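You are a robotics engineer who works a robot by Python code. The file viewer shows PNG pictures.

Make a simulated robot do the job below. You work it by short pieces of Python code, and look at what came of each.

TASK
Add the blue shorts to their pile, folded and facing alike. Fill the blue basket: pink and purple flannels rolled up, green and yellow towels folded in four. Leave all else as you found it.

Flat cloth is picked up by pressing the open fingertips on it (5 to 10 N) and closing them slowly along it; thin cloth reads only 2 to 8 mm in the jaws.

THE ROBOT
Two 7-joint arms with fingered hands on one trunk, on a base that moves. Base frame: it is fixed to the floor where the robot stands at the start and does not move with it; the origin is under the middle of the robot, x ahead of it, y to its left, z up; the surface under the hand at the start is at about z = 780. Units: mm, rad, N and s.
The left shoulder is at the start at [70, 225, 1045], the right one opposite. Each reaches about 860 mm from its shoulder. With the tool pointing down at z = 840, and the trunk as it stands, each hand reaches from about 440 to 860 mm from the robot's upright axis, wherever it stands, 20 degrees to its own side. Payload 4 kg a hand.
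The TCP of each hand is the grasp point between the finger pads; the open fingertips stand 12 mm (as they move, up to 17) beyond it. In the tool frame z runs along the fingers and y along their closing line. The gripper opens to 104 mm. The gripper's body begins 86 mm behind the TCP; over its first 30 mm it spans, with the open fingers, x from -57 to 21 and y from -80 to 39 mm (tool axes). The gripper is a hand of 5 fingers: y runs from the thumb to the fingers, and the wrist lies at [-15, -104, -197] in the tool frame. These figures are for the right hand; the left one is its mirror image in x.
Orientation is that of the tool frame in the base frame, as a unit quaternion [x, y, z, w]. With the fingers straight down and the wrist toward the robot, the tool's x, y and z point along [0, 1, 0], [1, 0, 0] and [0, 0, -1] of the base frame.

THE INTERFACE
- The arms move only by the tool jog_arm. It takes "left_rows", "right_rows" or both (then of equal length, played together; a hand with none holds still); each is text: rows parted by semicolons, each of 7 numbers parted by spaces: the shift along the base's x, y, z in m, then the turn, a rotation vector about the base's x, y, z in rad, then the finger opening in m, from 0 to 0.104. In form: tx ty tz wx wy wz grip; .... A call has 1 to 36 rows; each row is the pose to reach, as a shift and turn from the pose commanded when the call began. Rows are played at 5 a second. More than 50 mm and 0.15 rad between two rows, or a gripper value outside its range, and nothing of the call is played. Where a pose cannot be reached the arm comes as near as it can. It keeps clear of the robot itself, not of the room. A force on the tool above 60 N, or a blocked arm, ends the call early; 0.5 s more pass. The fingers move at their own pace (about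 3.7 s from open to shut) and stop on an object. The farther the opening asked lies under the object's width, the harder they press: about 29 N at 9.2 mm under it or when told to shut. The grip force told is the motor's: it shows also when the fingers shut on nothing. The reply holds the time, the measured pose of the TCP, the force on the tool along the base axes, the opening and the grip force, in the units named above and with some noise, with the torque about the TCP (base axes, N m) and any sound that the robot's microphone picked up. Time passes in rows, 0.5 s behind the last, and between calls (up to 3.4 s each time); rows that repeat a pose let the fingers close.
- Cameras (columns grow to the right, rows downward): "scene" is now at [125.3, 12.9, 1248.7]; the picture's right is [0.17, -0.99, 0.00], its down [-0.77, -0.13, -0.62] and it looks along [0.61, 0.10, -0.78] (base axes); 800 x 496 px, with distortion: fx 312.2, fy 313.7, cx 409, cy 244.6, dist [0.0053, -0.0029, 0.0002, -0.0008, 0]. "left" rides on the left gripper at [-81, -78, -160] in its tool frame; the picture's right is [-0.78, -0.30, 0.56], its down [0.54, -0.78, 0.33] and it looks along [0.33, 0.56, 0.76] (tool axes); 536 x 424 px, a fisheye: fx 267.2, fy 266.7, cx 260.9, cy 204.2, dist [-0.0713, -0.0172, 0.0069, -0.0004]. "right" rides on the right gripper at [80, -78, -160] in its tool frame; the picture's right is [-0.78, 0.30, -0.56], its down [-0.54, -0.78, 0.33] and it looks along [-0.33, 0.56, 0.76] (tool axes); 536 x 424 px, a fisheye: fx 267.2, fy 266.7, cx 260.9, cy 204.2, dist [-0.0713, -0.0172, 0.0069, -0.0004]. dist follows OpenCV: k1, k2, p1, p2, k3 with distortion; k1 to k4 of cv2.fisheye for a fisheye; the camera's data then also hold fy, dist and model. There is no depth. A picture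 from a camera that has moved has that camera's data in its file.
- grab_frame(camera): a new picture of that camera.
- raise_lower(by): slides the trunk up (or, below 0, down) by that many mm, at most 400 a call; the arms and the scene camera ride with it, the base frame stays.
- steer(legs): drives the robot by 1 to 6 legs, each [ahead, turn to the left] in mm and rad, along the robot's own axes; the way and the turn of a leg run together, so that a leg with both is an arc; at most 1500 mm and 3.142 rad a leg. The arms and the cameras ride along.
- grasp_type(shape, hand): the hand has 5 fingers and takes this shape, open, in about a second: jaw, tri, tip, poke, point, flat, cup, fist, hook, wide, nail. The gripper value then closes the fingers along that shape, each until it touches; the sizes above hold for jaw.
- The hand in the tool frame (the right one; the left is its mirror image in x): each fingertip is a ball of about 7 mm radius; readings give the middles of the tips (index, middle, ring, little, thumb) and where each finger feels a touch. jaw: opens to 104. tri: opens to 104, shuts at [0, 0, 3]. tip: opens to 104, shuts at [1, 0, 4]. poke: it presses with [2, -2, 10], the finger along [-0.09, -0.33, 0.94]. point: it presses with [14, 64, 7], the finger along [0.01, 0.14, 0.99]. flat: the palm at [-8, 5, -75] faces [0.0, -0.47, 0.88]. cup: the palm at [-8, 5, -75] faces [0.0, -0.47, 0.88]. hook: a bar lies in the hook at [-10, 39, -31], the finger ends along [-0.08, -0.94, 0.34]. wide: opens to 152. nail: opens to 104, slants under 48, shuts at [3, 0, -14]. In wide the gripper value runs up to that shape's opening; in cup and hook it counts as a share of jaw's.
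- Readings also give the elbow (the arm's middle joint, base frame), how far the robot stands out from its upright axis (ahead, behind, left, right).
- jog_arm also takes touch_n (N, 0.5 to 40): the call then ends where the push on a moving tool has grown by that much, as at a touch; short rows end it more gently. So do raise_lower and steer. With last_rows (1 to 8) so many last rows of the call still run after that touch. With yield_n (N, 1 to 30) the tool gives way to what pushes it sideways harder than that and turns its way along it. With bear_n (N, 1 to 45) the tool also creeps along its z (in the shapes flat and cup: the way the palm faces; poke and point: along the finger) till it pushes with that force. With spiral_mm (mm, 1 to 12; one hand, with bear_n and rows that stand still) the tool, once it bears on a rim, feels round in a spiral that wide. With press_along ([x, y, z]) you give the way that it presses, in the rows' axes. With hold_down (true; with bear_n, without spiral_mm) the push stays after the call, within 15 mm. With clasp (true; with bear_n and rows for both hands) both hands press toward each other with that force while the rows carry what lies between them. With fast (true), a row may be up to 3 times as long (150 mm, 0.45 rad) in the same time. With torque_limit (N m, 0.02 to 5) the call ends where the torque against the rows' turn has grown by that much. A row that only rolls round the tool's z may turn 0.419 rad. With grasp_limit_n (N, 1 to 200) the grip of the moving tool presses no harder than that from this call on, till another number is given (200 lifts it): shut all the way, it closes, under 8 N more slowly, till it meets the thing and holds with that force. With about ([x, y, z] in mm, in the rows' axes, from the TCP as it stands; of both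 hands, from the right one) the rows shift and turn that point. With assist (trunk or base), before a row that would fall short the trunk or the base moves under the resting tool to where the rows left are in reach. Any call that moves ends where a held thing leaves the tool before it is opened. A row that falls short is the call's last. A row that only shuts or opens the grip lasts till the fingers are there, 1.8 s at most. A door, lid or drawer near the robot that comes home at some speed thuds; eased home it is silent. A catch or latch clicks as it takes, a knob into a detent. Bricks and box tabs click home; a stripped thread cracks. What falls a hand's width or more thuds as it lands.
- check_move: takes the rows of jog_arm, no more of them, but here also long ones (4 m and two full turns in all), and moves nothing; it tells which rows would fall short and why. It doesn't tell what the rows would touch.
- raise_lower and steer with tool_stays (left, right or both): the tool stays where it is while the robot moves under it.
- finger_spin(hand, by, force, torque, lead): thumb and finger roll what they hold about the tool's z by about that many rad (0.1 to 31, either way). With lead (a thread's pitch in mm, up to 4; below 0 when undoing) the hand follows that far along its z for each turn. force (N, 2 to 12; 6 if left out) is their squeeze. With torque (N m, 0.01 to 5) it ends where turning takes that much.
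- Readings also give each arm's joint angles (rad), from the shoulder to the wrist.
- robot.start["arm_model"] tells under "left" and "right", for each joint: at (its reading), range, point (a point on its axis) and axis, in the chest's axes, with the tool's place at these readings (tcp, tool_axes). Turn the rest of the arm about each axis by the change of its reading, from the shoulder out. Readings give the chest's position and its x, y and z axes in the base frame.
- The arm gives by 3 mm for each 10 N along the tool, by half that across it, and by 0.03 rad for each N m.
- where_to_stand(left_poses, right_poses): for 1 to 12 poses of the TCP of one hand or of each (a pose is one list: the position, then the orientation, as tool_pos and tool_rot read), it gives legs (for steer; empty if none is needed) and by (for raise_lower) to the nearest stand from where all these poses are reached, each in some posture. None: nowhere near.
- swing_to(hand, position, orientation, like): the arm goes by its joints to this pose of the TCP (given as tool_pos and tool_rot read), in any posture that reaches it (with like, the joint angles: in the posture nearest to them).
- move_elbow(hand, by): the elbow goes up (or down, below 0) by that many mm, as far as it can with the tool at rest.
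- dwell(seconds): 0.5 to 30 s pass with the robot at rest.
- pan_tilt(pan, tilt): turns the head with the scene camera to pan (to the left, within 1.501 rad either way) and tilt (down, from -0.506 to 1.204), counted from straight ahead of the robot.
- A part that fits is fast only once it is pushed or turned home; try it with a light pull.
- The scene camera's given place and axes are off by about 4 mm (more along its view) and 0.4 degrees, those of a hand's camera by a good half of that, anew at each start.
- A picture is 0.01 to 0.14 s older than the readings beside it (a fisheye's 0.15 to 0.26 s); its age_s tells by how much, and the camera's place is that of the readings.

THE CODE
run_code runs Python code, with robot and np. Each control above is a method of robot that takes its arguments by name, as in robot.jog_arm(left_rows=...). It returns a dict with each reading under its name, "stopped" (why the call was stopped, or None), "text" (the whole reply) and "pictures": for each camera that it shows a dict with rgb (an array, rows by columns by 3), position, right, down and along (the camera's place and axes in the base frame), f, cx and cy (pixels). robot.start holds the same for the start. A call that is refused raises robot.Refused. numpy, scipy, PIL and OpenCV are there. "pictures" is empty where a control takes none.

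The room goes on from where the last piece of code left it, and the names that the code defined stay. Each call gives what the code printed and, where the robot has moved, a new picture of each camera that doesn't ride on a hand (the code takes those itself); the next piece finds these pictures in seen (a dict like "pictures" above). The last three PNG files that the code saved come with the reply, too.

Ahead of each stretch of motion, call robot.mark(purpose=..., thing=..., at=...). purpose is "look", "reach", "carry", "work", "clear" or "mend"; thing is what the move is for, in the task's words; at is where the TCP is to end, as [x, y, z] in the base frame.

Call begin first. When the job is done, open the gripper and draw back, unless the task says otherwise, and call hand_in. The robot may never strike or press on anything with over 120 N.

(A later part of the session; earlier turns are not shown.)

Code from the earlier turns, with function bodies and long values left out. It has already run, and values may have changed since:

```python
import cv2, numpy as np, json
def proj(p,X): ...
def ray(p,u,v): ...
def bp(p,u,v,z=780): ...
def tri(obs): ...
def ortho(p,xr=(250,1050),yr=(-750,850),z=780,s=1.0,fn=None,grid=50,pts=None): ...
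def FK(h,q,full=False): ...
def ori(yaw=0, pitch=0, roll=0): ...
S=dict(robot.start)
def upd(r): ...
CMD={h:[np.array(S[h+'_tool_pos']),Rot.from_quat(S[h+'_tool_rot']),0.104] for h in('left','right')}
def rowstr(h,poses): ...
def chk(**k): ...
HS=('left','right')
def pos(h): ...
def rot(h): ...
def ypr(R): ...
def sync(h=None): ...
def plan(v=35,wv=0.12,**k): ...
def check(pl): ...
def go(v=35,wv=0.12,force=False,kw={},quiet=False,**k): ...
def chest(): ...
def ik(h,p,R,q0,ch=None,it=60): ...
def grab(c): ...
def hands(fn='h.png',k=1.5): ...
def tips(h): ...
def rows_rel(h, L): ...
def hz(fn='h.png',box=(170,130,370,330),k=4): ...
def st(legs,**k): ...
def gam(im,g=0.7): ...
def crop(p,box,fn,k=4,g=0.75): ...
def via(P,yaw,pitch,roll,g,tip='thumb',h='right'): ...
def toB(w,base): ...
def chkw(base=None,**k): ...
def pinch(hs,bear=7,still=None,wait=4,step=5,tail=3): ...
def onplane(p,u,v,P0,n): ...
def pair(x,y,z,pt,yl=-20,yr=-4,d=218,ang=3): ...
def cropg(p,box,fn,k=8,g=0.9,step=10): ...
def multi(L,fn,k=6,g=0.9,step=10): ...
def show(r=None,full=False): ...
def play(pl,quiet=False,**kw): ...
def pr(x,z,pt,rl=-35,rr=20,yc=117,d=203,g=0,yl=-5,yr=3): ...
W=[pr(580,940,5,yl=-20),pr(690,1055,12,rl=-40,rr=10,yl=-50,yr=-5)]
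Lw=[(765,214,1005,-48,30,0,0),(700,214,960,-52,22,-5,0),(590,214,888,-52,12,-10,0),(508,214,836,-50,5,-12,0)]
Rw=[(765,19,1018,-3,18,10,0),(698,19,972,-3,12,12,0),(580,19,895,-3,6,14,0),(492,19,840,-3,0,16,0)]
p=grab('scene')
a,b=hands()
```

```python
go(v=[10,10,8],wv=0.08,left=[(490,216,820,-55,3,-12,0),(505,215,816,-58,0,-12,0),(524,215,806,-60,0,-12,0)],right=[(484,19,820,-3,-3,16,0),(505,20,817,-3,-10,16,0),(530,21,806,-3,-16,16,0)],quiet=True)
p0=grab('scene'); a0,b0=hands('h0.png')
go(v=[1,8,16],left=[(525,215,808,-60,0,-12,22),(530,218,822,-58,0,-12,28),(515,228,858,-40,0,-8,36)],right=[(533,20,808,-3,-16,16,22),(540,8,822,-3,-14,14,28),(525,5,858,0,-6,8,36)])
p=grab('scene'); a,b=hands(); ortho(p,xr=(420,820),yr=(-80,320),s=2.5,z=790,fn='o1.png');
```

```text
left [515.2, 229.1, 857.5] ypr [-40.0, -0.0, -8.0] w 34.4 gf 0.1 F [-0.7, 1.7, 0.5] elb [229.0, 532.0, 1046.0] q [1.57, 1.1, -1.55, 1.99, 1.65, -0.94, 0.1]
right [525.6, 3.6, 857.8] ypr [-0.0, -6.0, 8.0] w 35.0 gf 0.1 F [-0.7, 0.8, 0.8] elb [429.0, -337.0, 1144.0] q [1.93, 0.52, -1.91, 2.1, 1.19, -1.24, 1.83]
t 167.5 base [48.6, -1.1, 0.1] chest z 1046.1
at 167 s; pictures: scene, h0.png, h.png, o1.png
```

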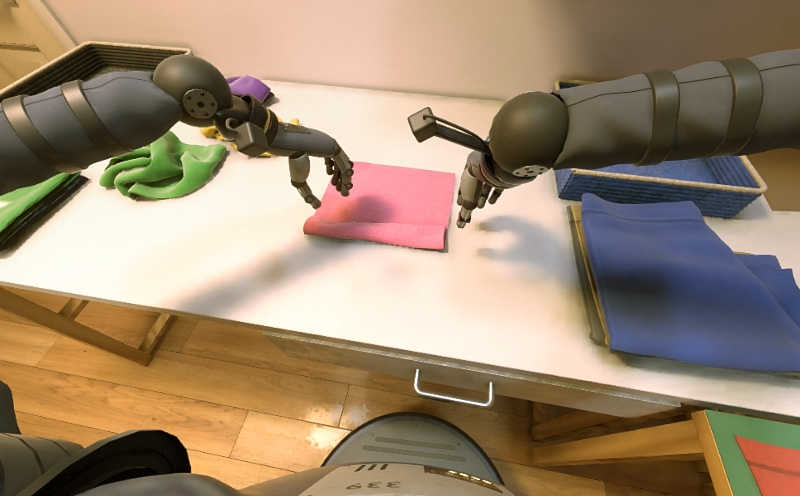

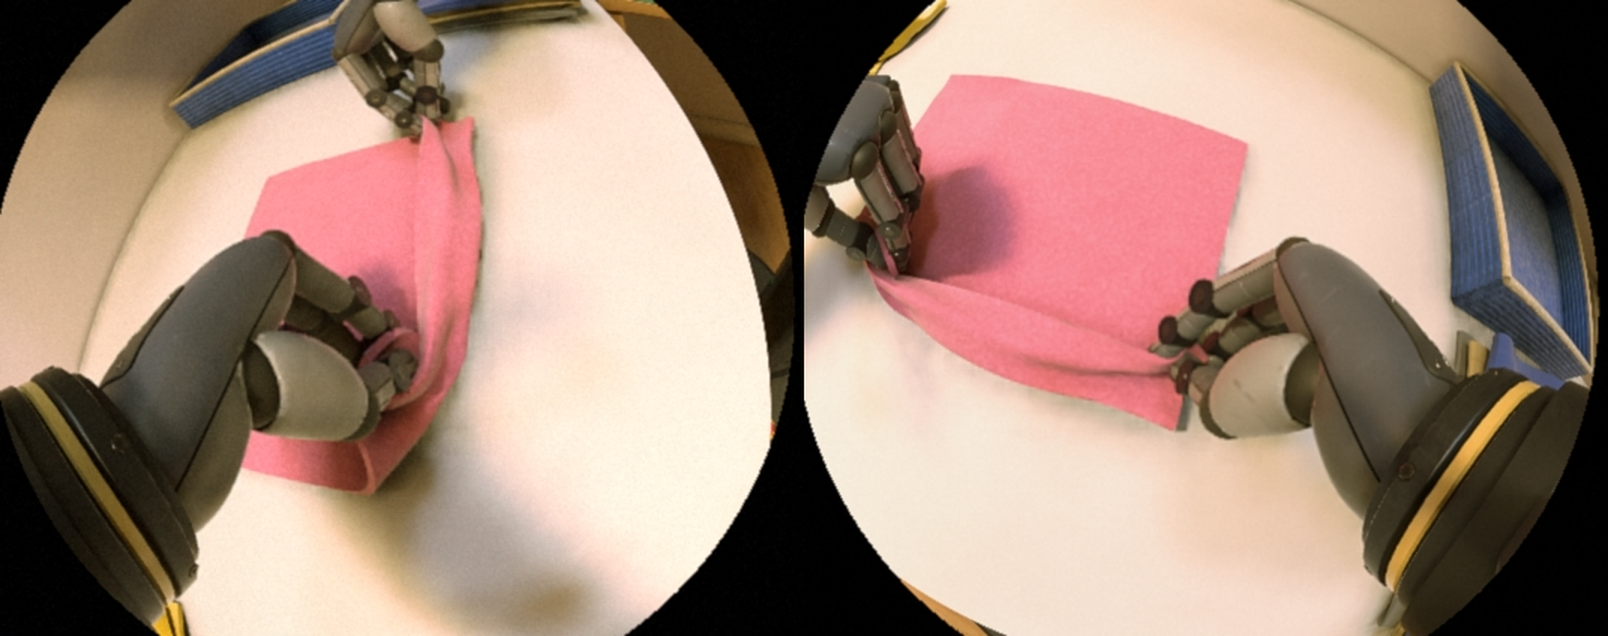

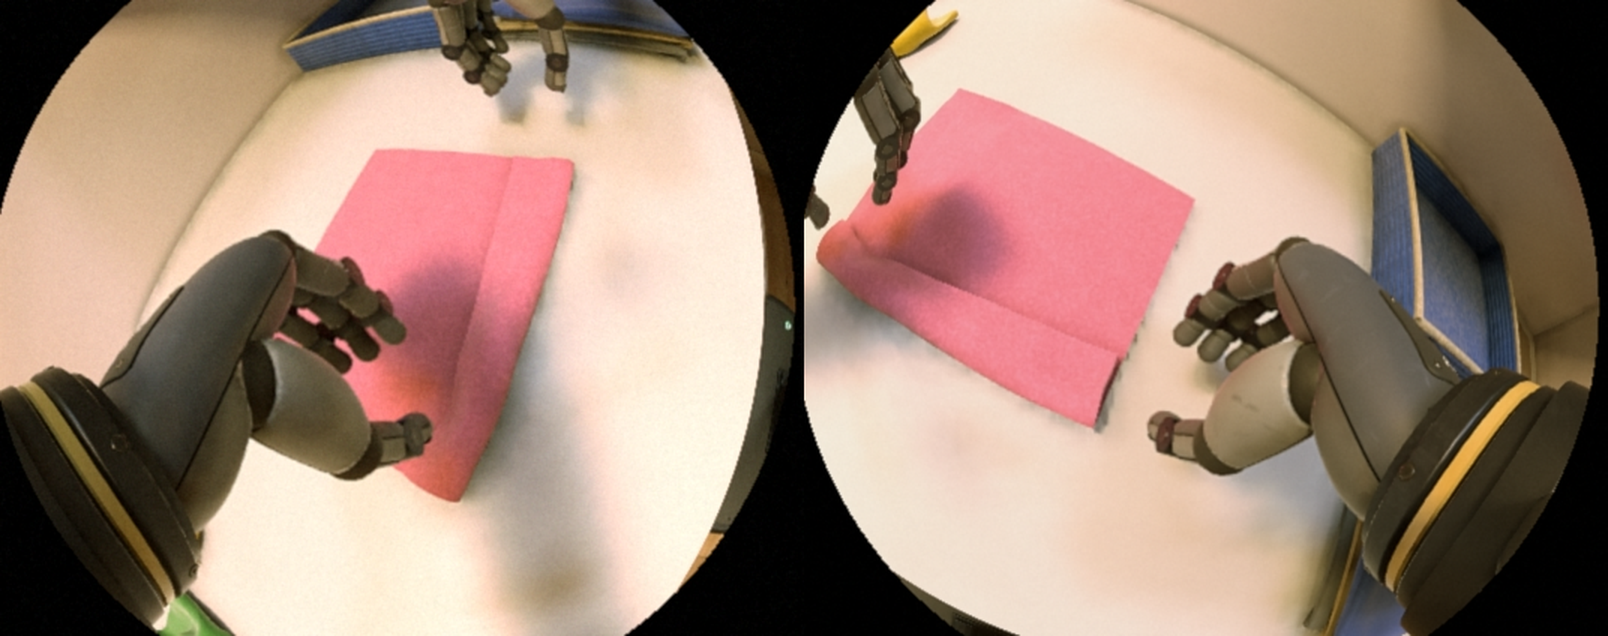

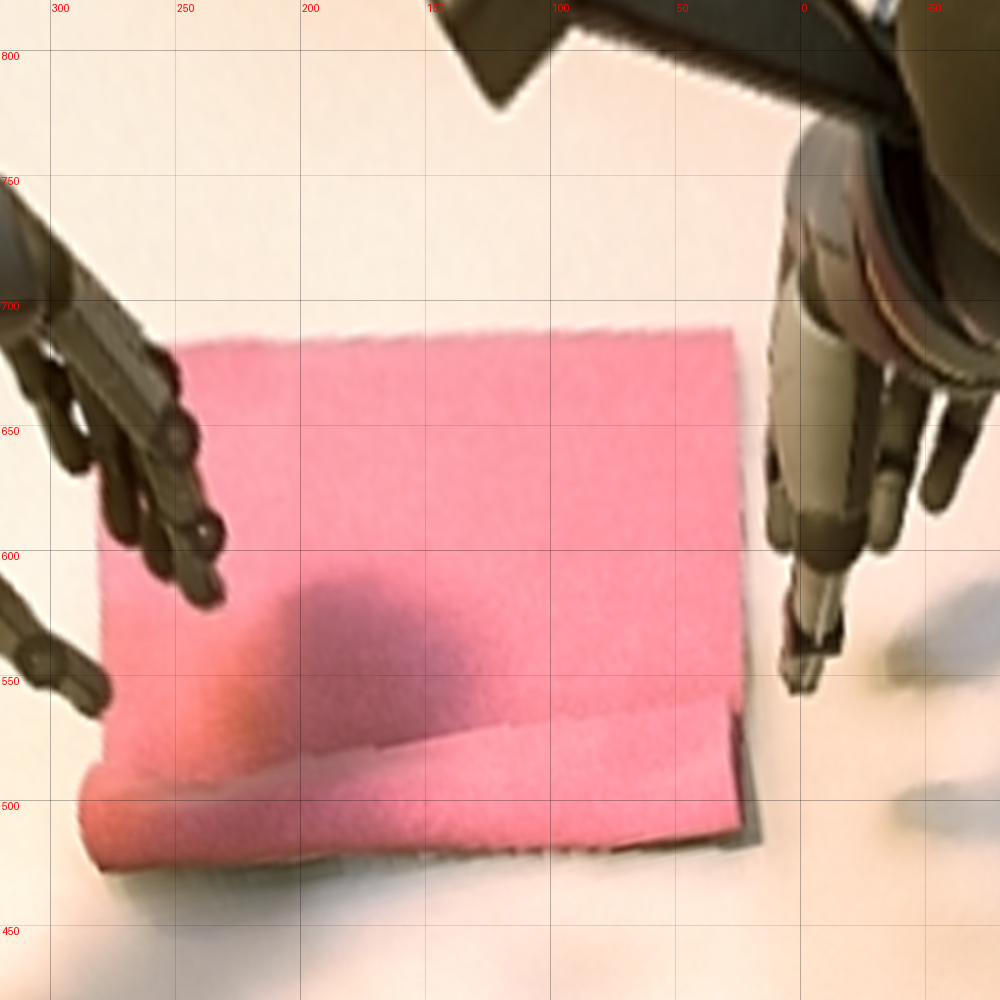

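```python
Ls=via((466,228,790),-14,3,-5,46,h='left'); Rs=via((474,48,790),12,3,5,57)
print(np.round(Ls),np.round(Rs))
up=lambda w,dz,dx=0:(w[0]+dx,w[1],w[2]+dz,*w[3:])
go(v=[16,12],left=[up(Ls,35),Ls],right=[up(Rs,35),Rs],quiet=True)
print(tips('left'),tips('right'))
hz('h0.png',box=(150,130,400,350),k=3)
go(v=2.2,left=[via((468,228,790),-14,3,-5,14,h='left')],right=[via((478,49,790),12,3,5,12)])
p=grab('scene'); a,b=hands(); hz('c1.png',box=(150,130,400,350),k=3);
```

```text
[495. 221. 795. -14.   3.  -5.  46.] [509.  55. 795.  12.   3.   5.  57.]
[[523. 207. 794.]
 [526. 224. 792.]
 [530. 239. 795.]
 [537. 255. 806.]
 [465. 228. 791.]] [[541.  70. 794.]
 [545.  53. 792.]
 [548.  37. 794.]
 [554.  20. 806.]
 [473.  48. 790.]]
left [482.1, 224.2, 794.9] ypr [-14.0, 3.0, -5.0] w 14.9 gf 7.2 F [-0.2, -0.6, 1.8] elb [209.0, 539.0, 1026.0] q [1.44, 1.16, -1.66, 2.3, 0.86, -0.95, 1.03]
right [490.8, 52.0, 794.9] ypr [12.0, 3.0, 5.0] w 15.2 gf 19.6 F [0.7, 1.7, -0.1] elb [455.0, -280.0, 1109.0] q [1.8, 0.35, -2.01, 2.18, 0.79, -1.26, 1.99]
t 172.6 base [48.6, -1.1, 0.1] chest z 1045.9
at 173 s; pictures: scene, h0.png, h.png, c1.png
```

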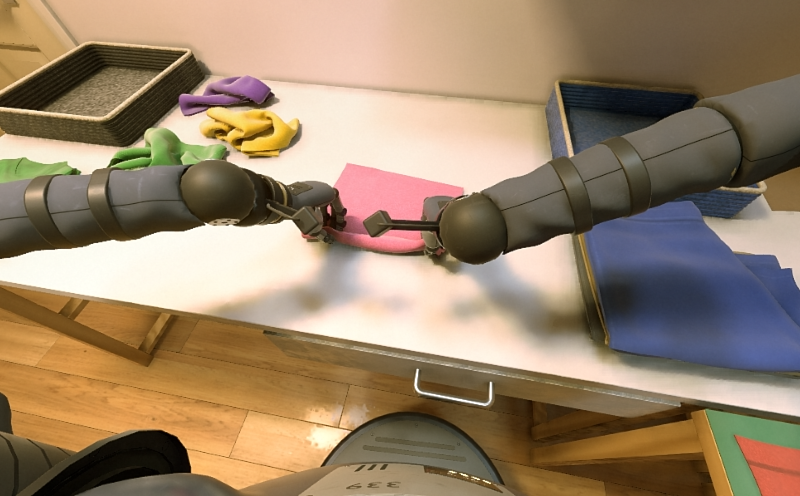

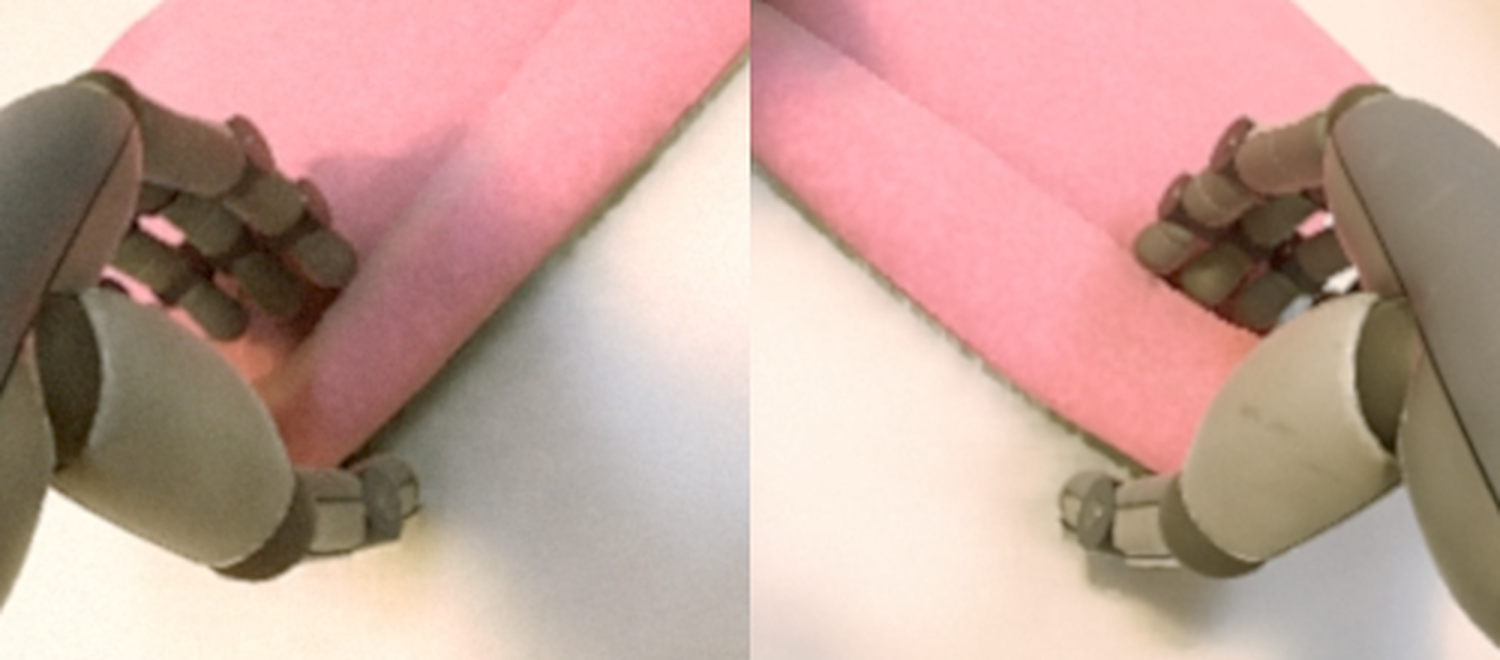

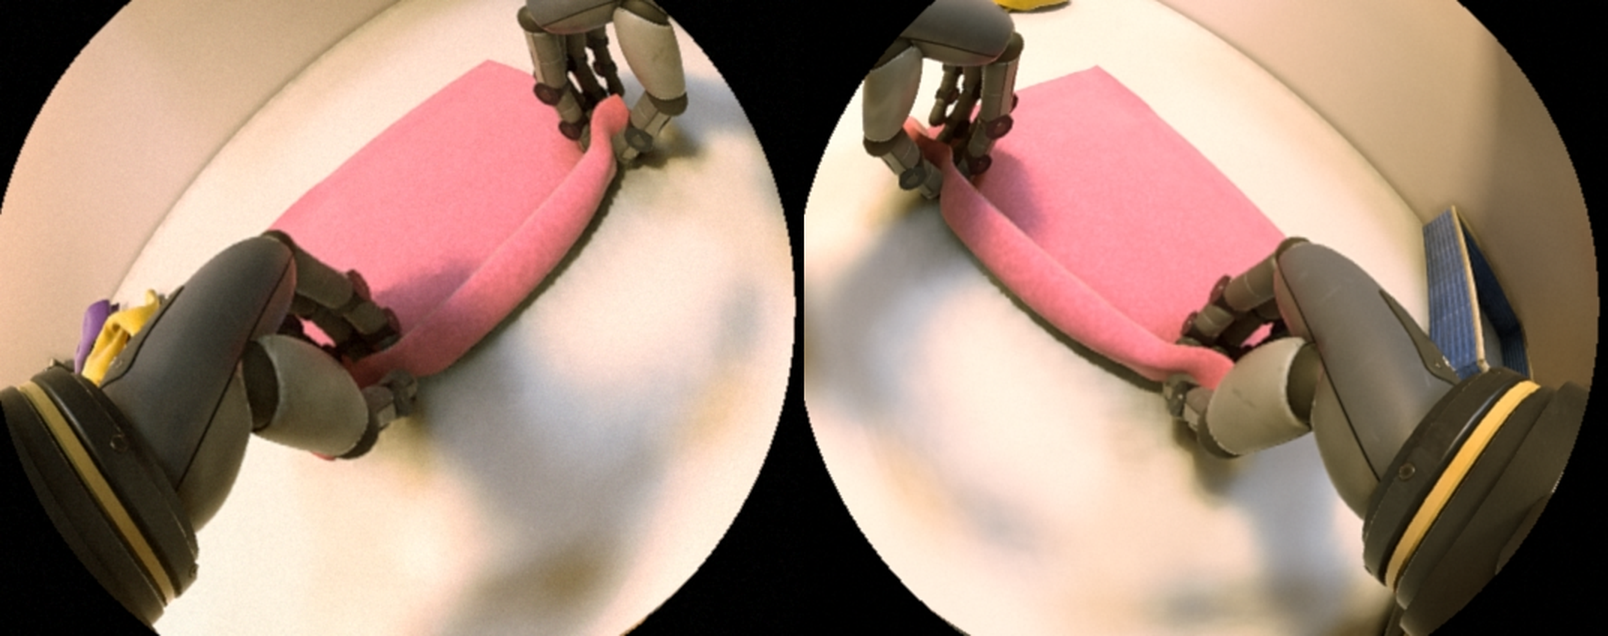

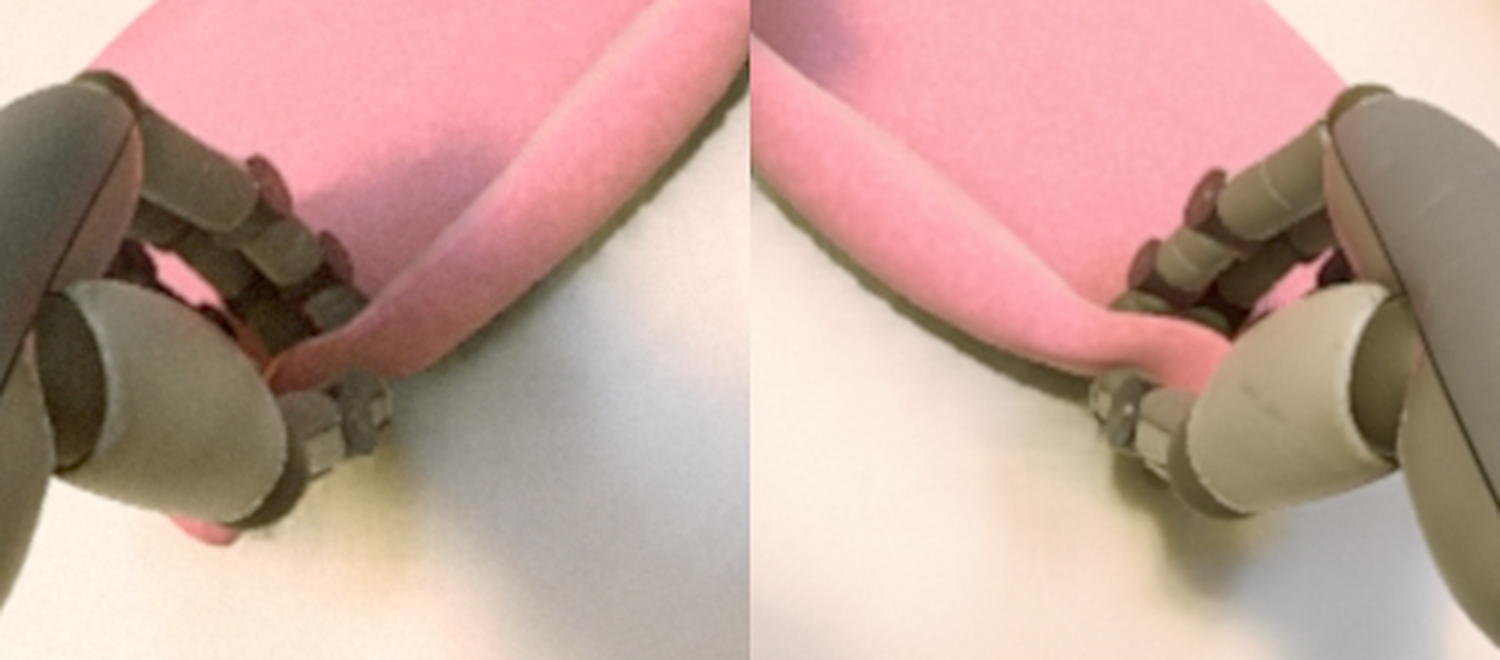

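```python
go(v=[4,3,5],wv=0.08,left=[via((481,226,803),-14,-22,-5,13,h='left'),via((491,226,805),-14,-12,-5,34,h='left'),via((514,226,806),-14,2,-5,54,h='left')],
   right=[via((490,50,803),12,-22,5,12),via((500,50,805),12,-12,5,34),via((523,50,806),12,2,5,54)])
p=grab('scene'); a,b=hands(); hz('c1.png',box=(150,130,400,350),k=3);
```

```text
left [546.9, 218.7, 809.8] ypr [-14.0, 2.0, -5.0] w 52.1 gf 0.0 F [-0.4, 0.8, 0.5] elb [253.0, 519.0, 1031.0] q [1.49, 1.01, -1.63, 2.07, 1.01, -0.94, 0.92]
right [556.3, 56.2, 810.0] ypr [12.0, 2.0, 5.0] w 53.0 gf 0.0 F [-1.0, -0.5, -0.1] elb [452.0, -286.0, 1117.0] q [1.82, 0.37, -1.99, 1.97, 0.93, -1.11, 1.77]
t 177.9 base [48.6, -1.1, 0.1] chest z 1046.4
at 178 s; pictures: scene, h.png, c1.png
```

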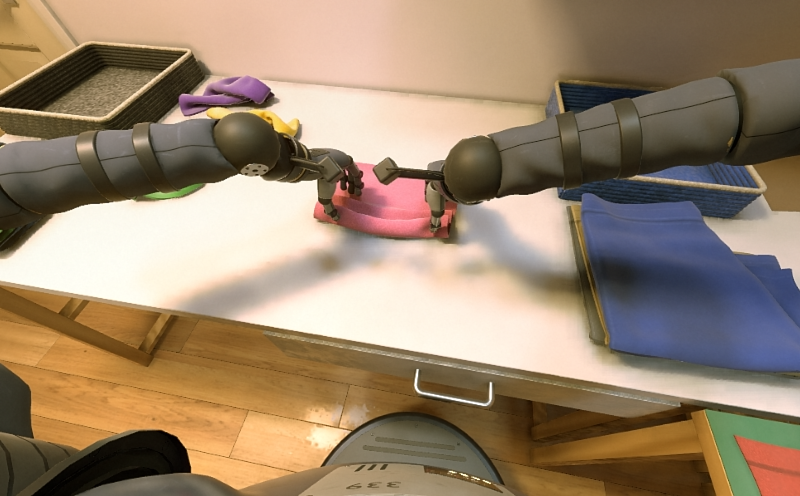

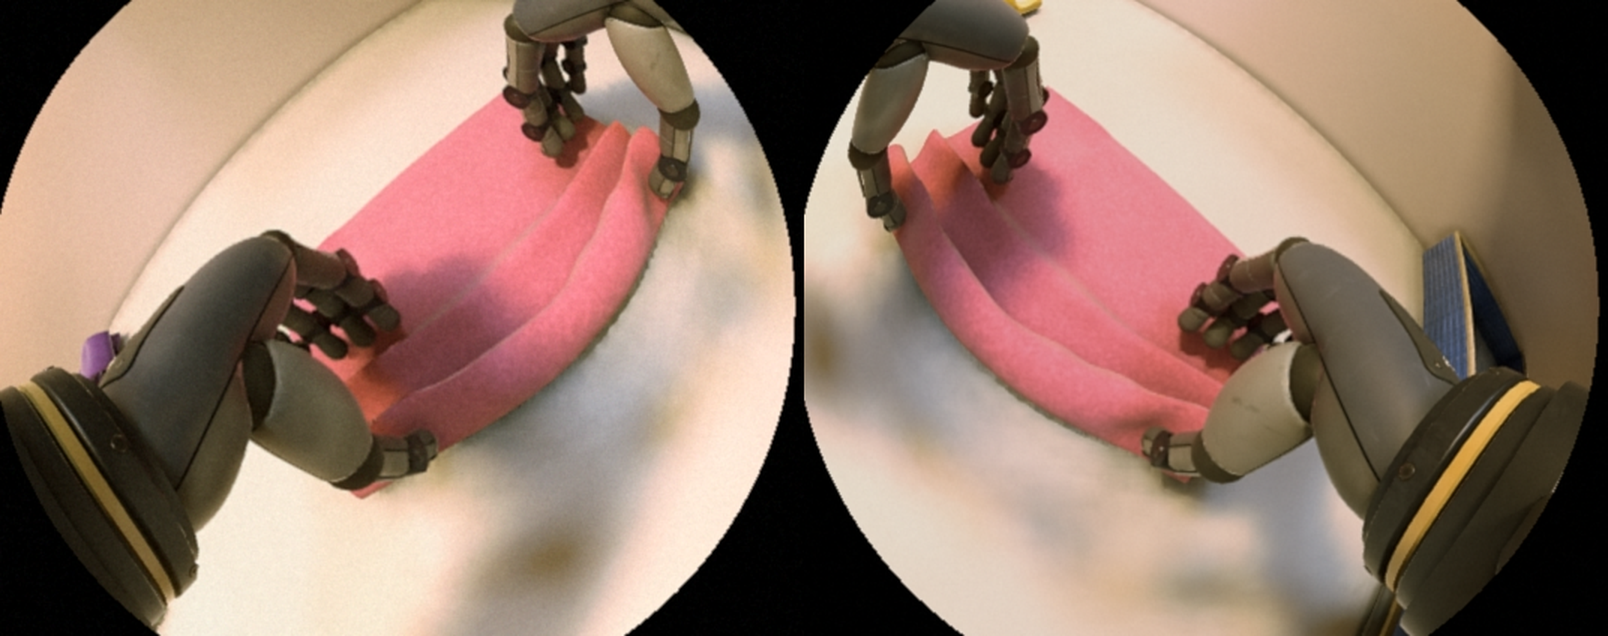

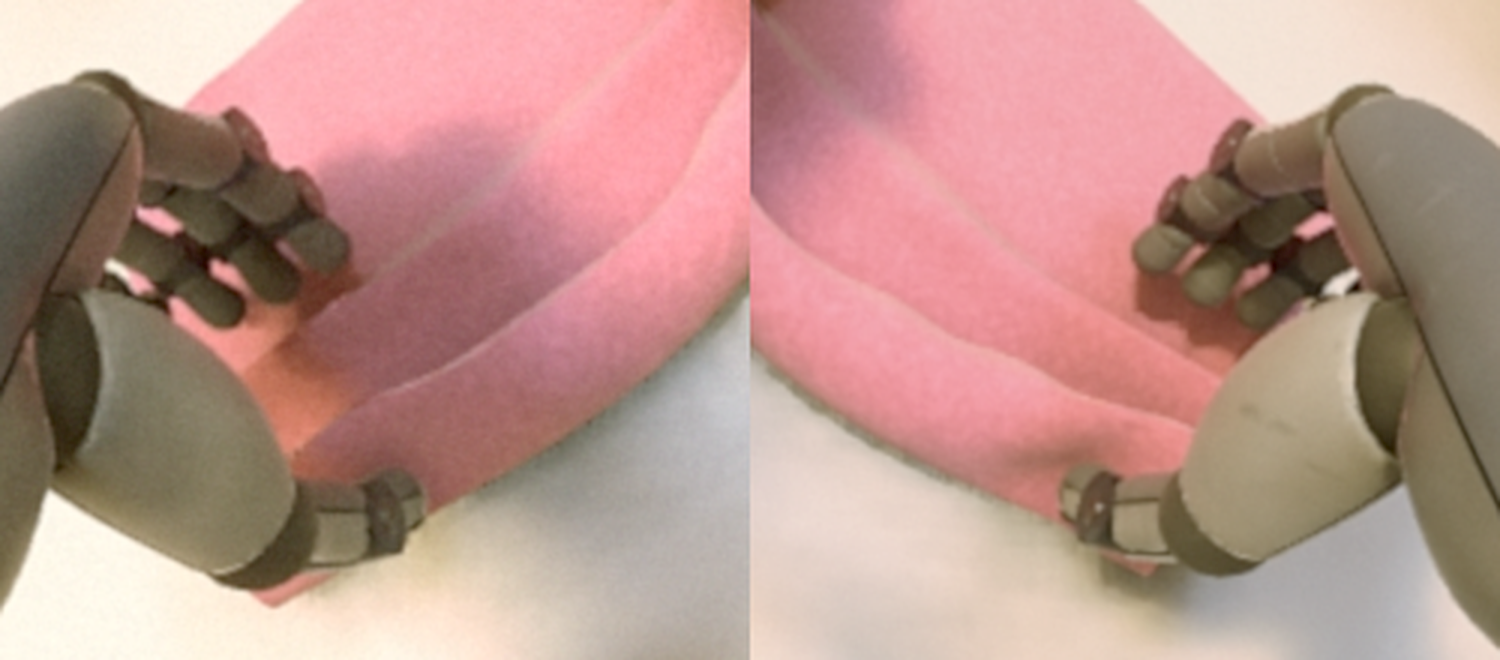

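```python
go(v=20,wv=0.1,left=[(520,240,880,-8,28,0,80)],right=[(525,25,880,8,28,0,80)],quiet=True)
for h in HS: upd(robot.grasp_type(shape='flat',hand=h))
sync(); show(); print(S['left_fingertips'],S['right_fingertips']); print(tips('left'),tips('right'))
p=grab('scene'); a,b=hands(); cropg(p,(295,150,480,260),'c1.png',k=7)
```

```text
left [519.8, 240.3, 880.2] ypr [-8.0, 28.0, 0.0] w 0.0 gf 0.0 F [-1.6, -0.2, -0.4] elb [183.0, 548.0, 1022.0] q [1.38, 1.24, -1.54, 2.45, 0.35, -1.01, 1.33]
right [524.7, 25.0, 879.9] ypr [8.0, 28.0, 0.0] w 96.1 gf 0.0 F [-0.1, -1.8, 0.2] elb [445.0, -272.0, 1151.0] q [1.94, 0.32, -2.04, 2.33, 0.56, -1.61, 2.14]
t 181.2 base [48.6, -1.1, 0.1] chest z 1044.9
[[-11.9, 95.4, -25.4], [9.8, 105.1, -19.0], [33.7, 97.7, -24.2], [53.5, 73.5, -32.7], [-41.3, 56.2, -46.6]] [[11.9, 94.7, -23.0], [-9.9, 101.8, -16.3], [-31.5, 93.5, -20.1], [-54.6, 73.6, -32.7], [47.7, 51.3, -45.2]]
[[590. 218. 947.]
 [604. 238. 946.]
 [599. 263. 947.]
 [576. 286. 944.]
 [542. 195. 947.]] [[595.  47. 944.]
 [608.  27. 942.]
 [602.   4. 941.]
 [582. -22. 943.]
 [542.  75. 944.]]
at 181 s; pictures: scene, h.png, c1.png
```

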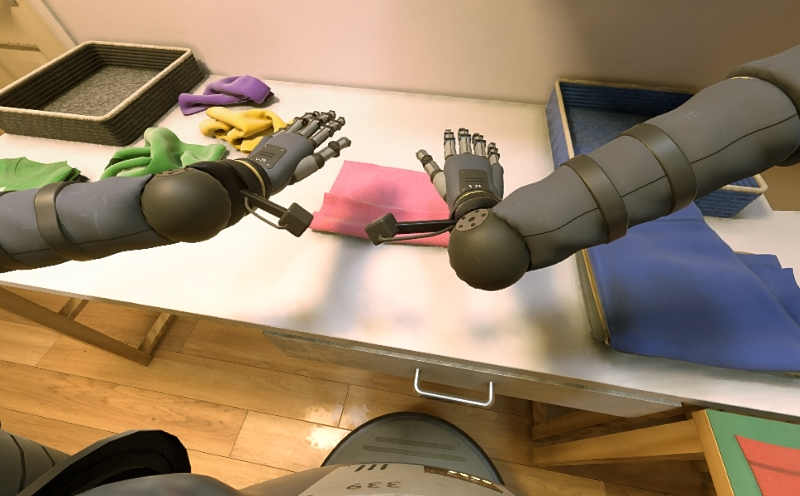

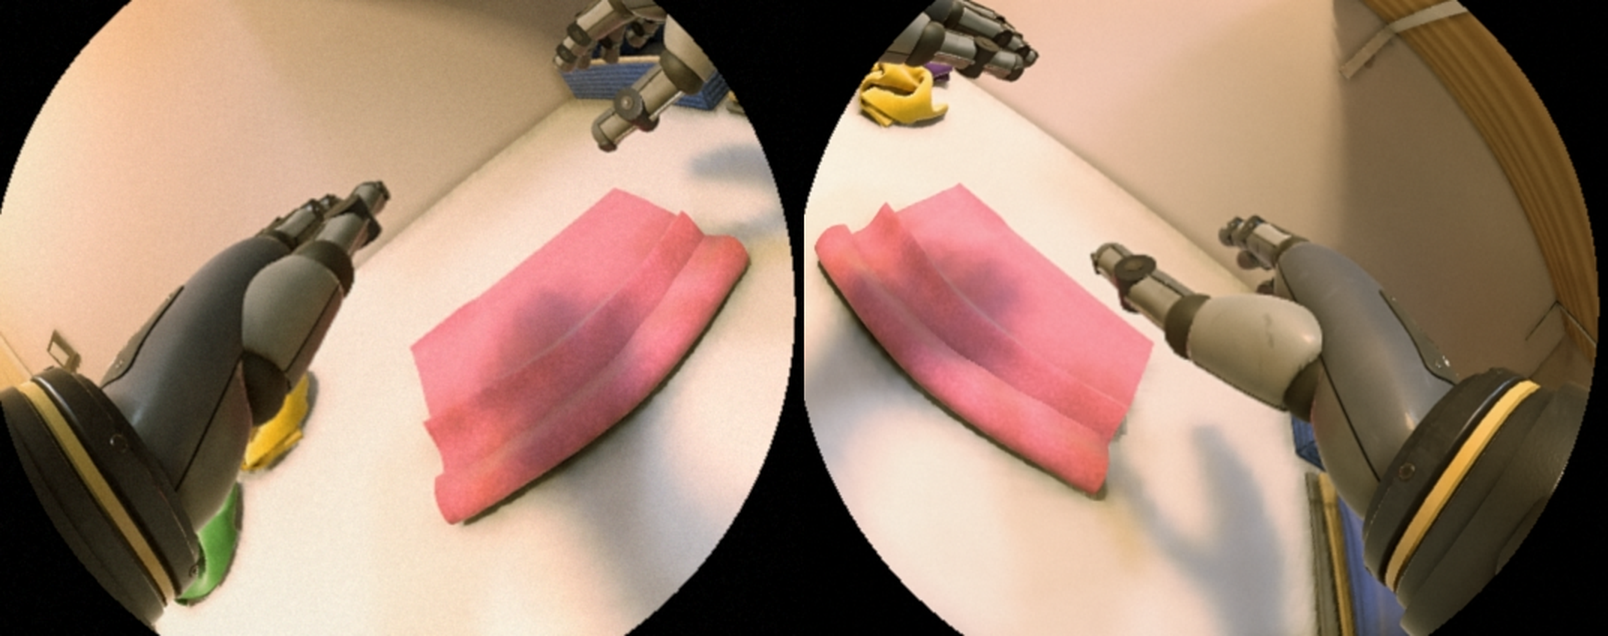

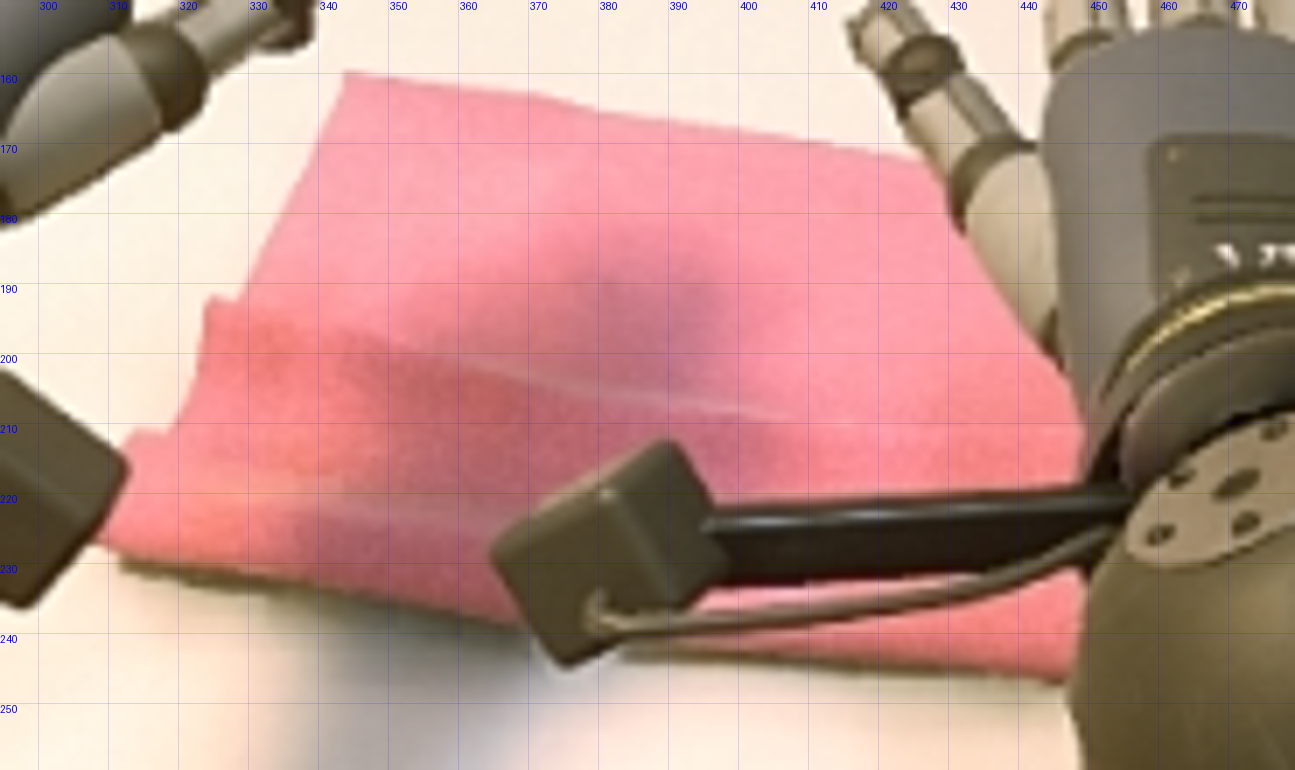

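```python
multi([(a,(260,215,345,360)),(b,(0,110,120,200))],'c1.png',k=7,g=1.3)
multi([(a,(390,115,510,200)),(b,(160,215,245,340))],'c2.png',k=7,g=1.3)
B=lambda u,v:(b,(u-804)/1.5,v/1.5); A=lambda u,v:(a,u/1.5,v/1.5)
print('far L',tri([A(411,348),B(961,184),(p,343.5,160)]),'far R',tri([A(616,188),B(1153,343)]))
print('crest L',tri([A(424,422),B(886,203),(p,324,192)]),'crest R',tri([A(682,211),B(1127,411)]))
print('tube L',tri([A(450,523),B(815,248)]),'tube R',tri([A(750,258),B(1098,492)]))
```

```text
far L (array([688.2, 274.4, 783.6]), [[0.6, 1.4], [-0.3, -1.5], [1.1, -0.3]]) far R (array([658.3,  22.6, 798.6]), [[1.1, 1.2], [0.9, -1.4]])
crest L (array([571. , 273.9, 798.4]), [[0.2, 1.9], [0.2, -1.2], [1.0, -0.2]]) crest R (array([556.2,  27.1, 810.9]), [[1.4, 1.6], [1.2, -2.1]])
tube L (array([492.4, 280.9, 783.4]), [[-0.1, -0.1], [-0.1, 0.1]]) tube R (array([490. ,  24.2, 801.4]), [[-0.8, -1.1], [-0.8, 1.4]])
at 181 s; pictures: c1.png, c2.png
```

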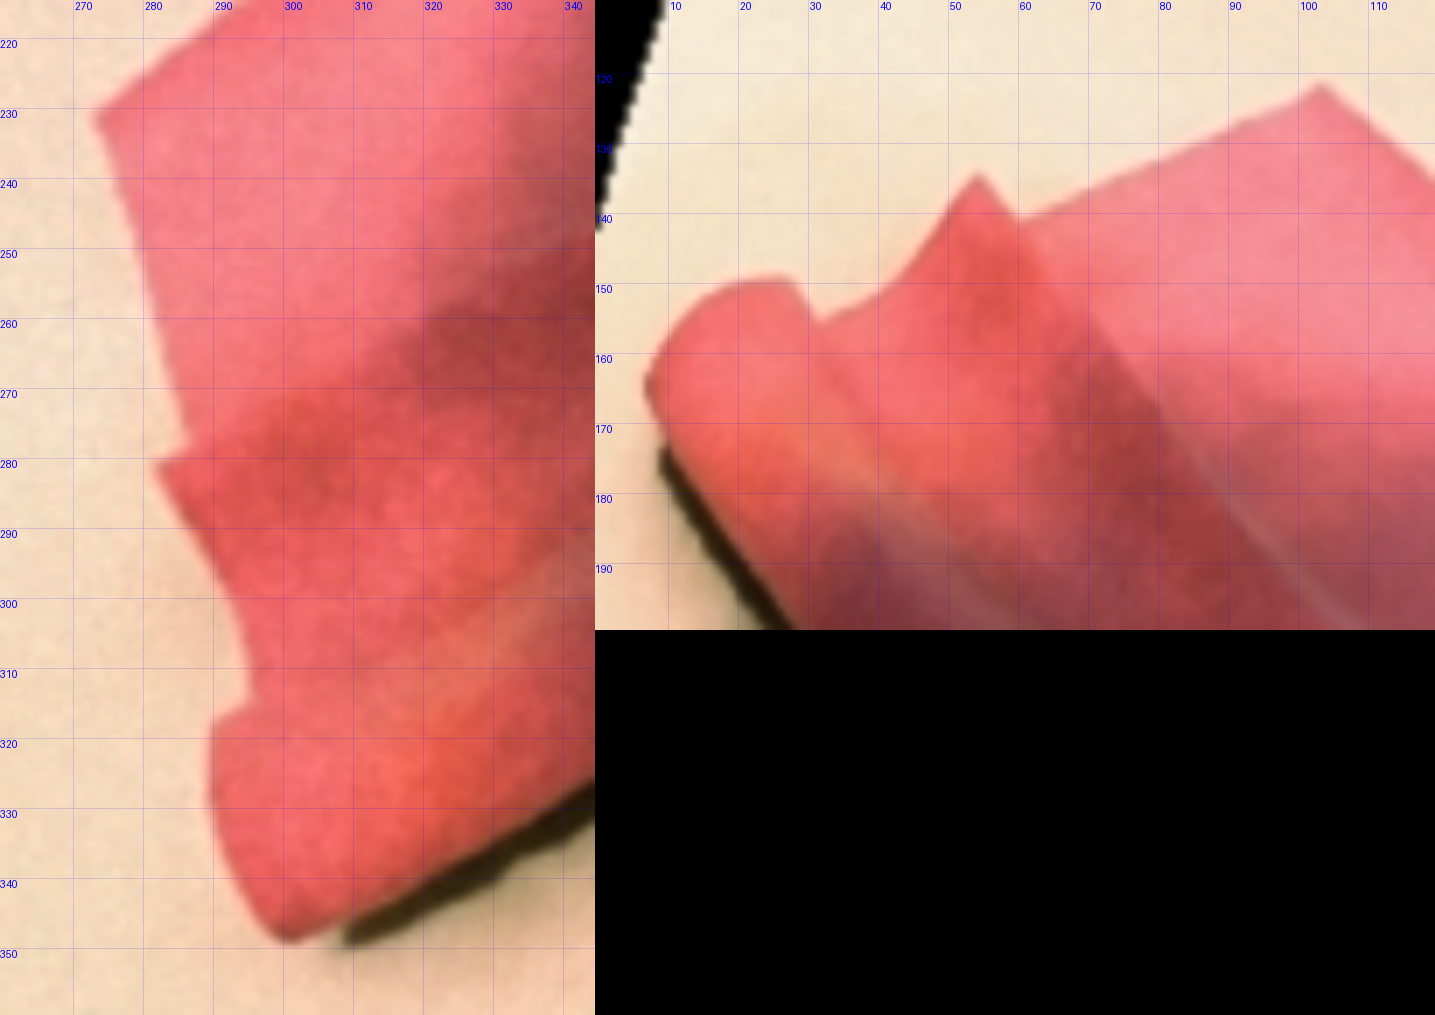

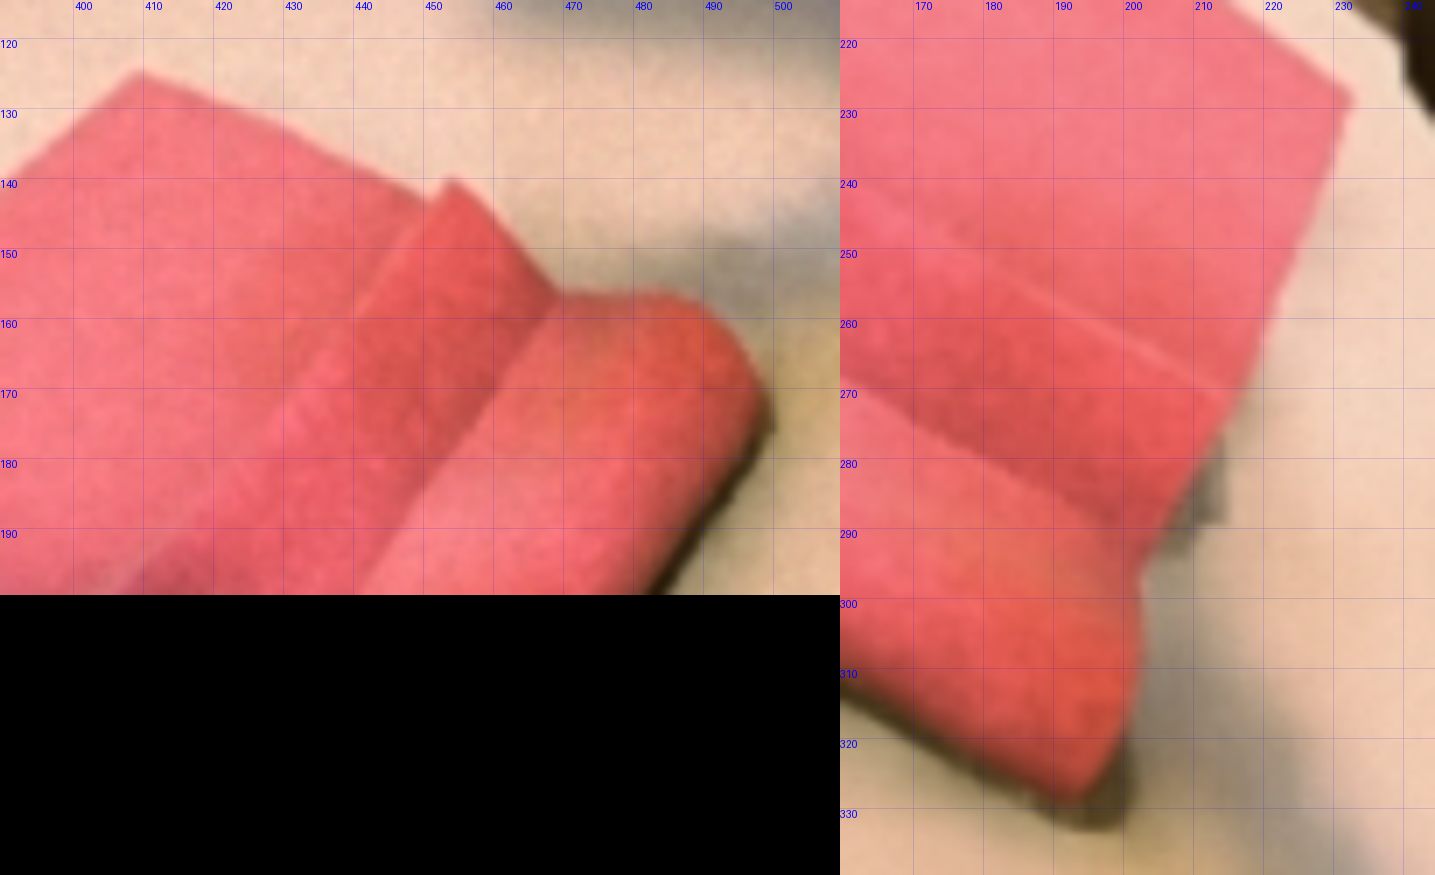

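```python
for h in HS: CMD[h][2]=0.104
go(v=[22,12],left=[(452,243,790,-14,28,0,104),(448,243,747,-14,28,0,104)],right=[(450,58,790,14,28,0,104),(446,58,748,14,28,0,104)])
print(tips('left'),tips('right'))
p=grab('scene'); a,b=hands()
```

```text
CHECK: left hand would fall short: row 3, 4, 5 (row 3: joint 4 at its end (1 is at the shoulder); short by 11.0 mm and 0.0 rad; another posture of the arm reaches the last pose; with assist the robot looks for a place from which the rows are in reach)
Traceback (most recent call last):
  File "code60", line 3, in <module>
    go(v=[22,12],left=[(452,243,790,-14,28,0,104),(448,243,747,-14,28,0,104)],right=[(450,58,790,14,28,0,104),(446,58,748,14,28,0,104)])
    ~~^^^^^^^^^^^^^^^^^^^^^^^^^^^^^^^^^^^^^^^^^^^^^^^^^^^^^^^^^^^^^^^^^^^^^^^^^^^^^^^^^^^^^^^^^^^^^^^^^^^^^^^^^^^^^^^^^^^^^^^^^^^^^^^^^^
  File "code5", line 67, in go
    if not force: raise RuntimeError('not reachable')
                  ^^^^^^^^^^^^^^^^^^^^^^^^^^^^^^^^^^^
RuntimeError: not reachable
at 181 s; pictures: scene
```

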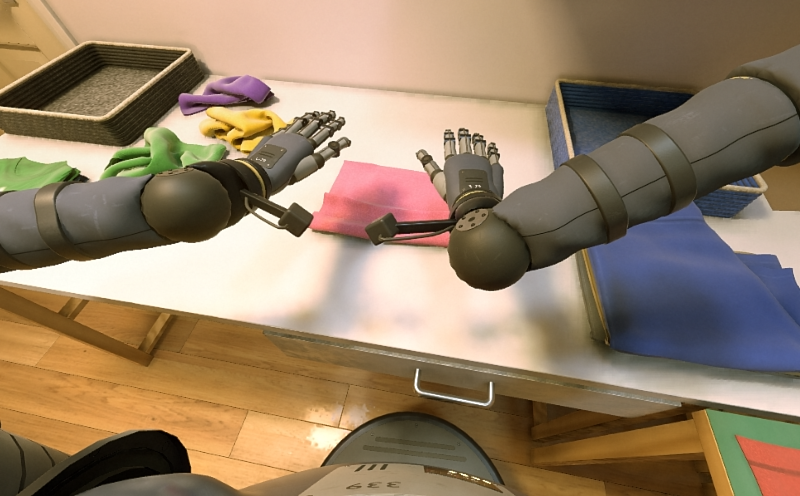

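```python
go(v=[24,18,8],left=[(505,243,805,-12,28,0,104),(456,243,765,-14,28,0,104),(450,243,747,-14,28,0,104)],right=[(500,50,805,12,28,0,104),(454,58,766,14,28,0,104),(448,58,748,14,28,0,104)])
print(tips('left'),tips('right'))
p=grab('scene'); a,b=hands()
```

```text
left [450.1, 242.5, 746.9] ypr [-13.0, 28.0, -0.0] w 0.0 gf 0.0 F [-2.4, -0.3, 1.6] elb [136.0, 554.0, 989.0] q [0.96, 1.34, -1.72, 2.43, -0.41, -0.82, 1.66]
right [448.4, 57.9, 748.1] ypr [14.0, 28.0, -0.0] w 96.1 gf 0.1 F [-0.3, -0.9, -0.4] elb [458.0, -230.0, 969.0] q [1.36, 0.19, -2.1, 2.27, 0.04, -1.88, 2.05]
t 183.7 base [48.6, -1.1, 0.1] chest z 1045.7
[[517. 214. 814.]
 [534. 233. 813.]
 [531. 258. 814.]
 [511. 283. 810.]
 [467. 196. 815.]] [[516.  88. 814.]
 [534.  69. 814.]
 [529.  45. 815.]
 [510.  16. 811.]
 [466. 105. 816.]]
at 184 s; pictures: scene, h.png
```

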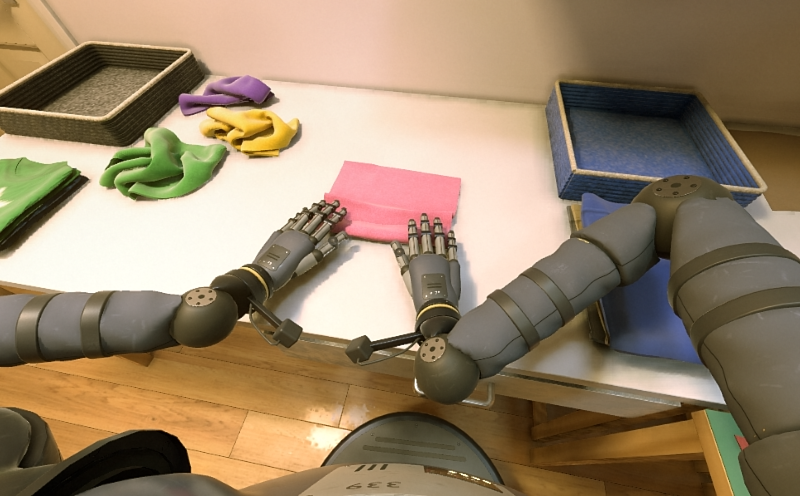

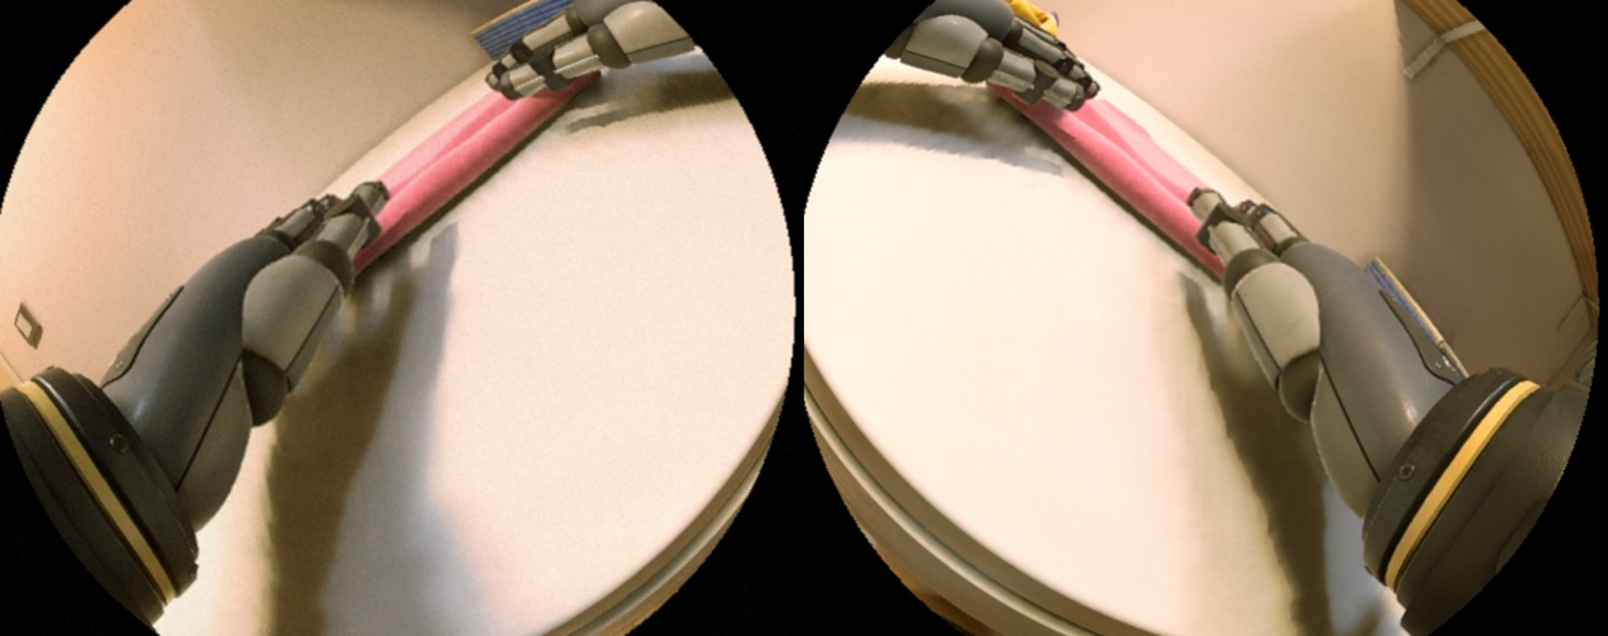

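```python
go(v=[4,7],left=[(452,243,740,-14,28,0,104),(522,243,741,-14,28,0,104)],right=[(450,58,740,14,28,0,104),(520,58,741,14,28,0,104)])
p=grab('scene'); a,b=hands(); ortho(p,xr=(420,820),yr=(-80,320),s=2.5,z=790,fn='o1.png');
```

```text
left [522.3, 243.0, 741.3] ypr [-14.0, 28.0, 0.0] w 0.0 gf 0.0 F [-1.4, -0.2, -0.6] elb [180.0, 541.0, 975.0] q [1.05, 1.2, -1.66, 2.22, -0.22, -0.72, 1.57]
right [520.6, 57.5, 740.8] ypr [14.0, 28.0, 0.0] w 96.1 gf 0.0 F [-1.3, -1.2, -0.5] elb [455.0, -272.0, 975.0] q [1.38, 0.32, -2.04, 2.12, 0.02, -1.6, 1.96]
t 186.8 base [48.6, -1.1, 0.1] chest z 1045.2
at 187 s; pictures: scene, h.png, o1.png
```

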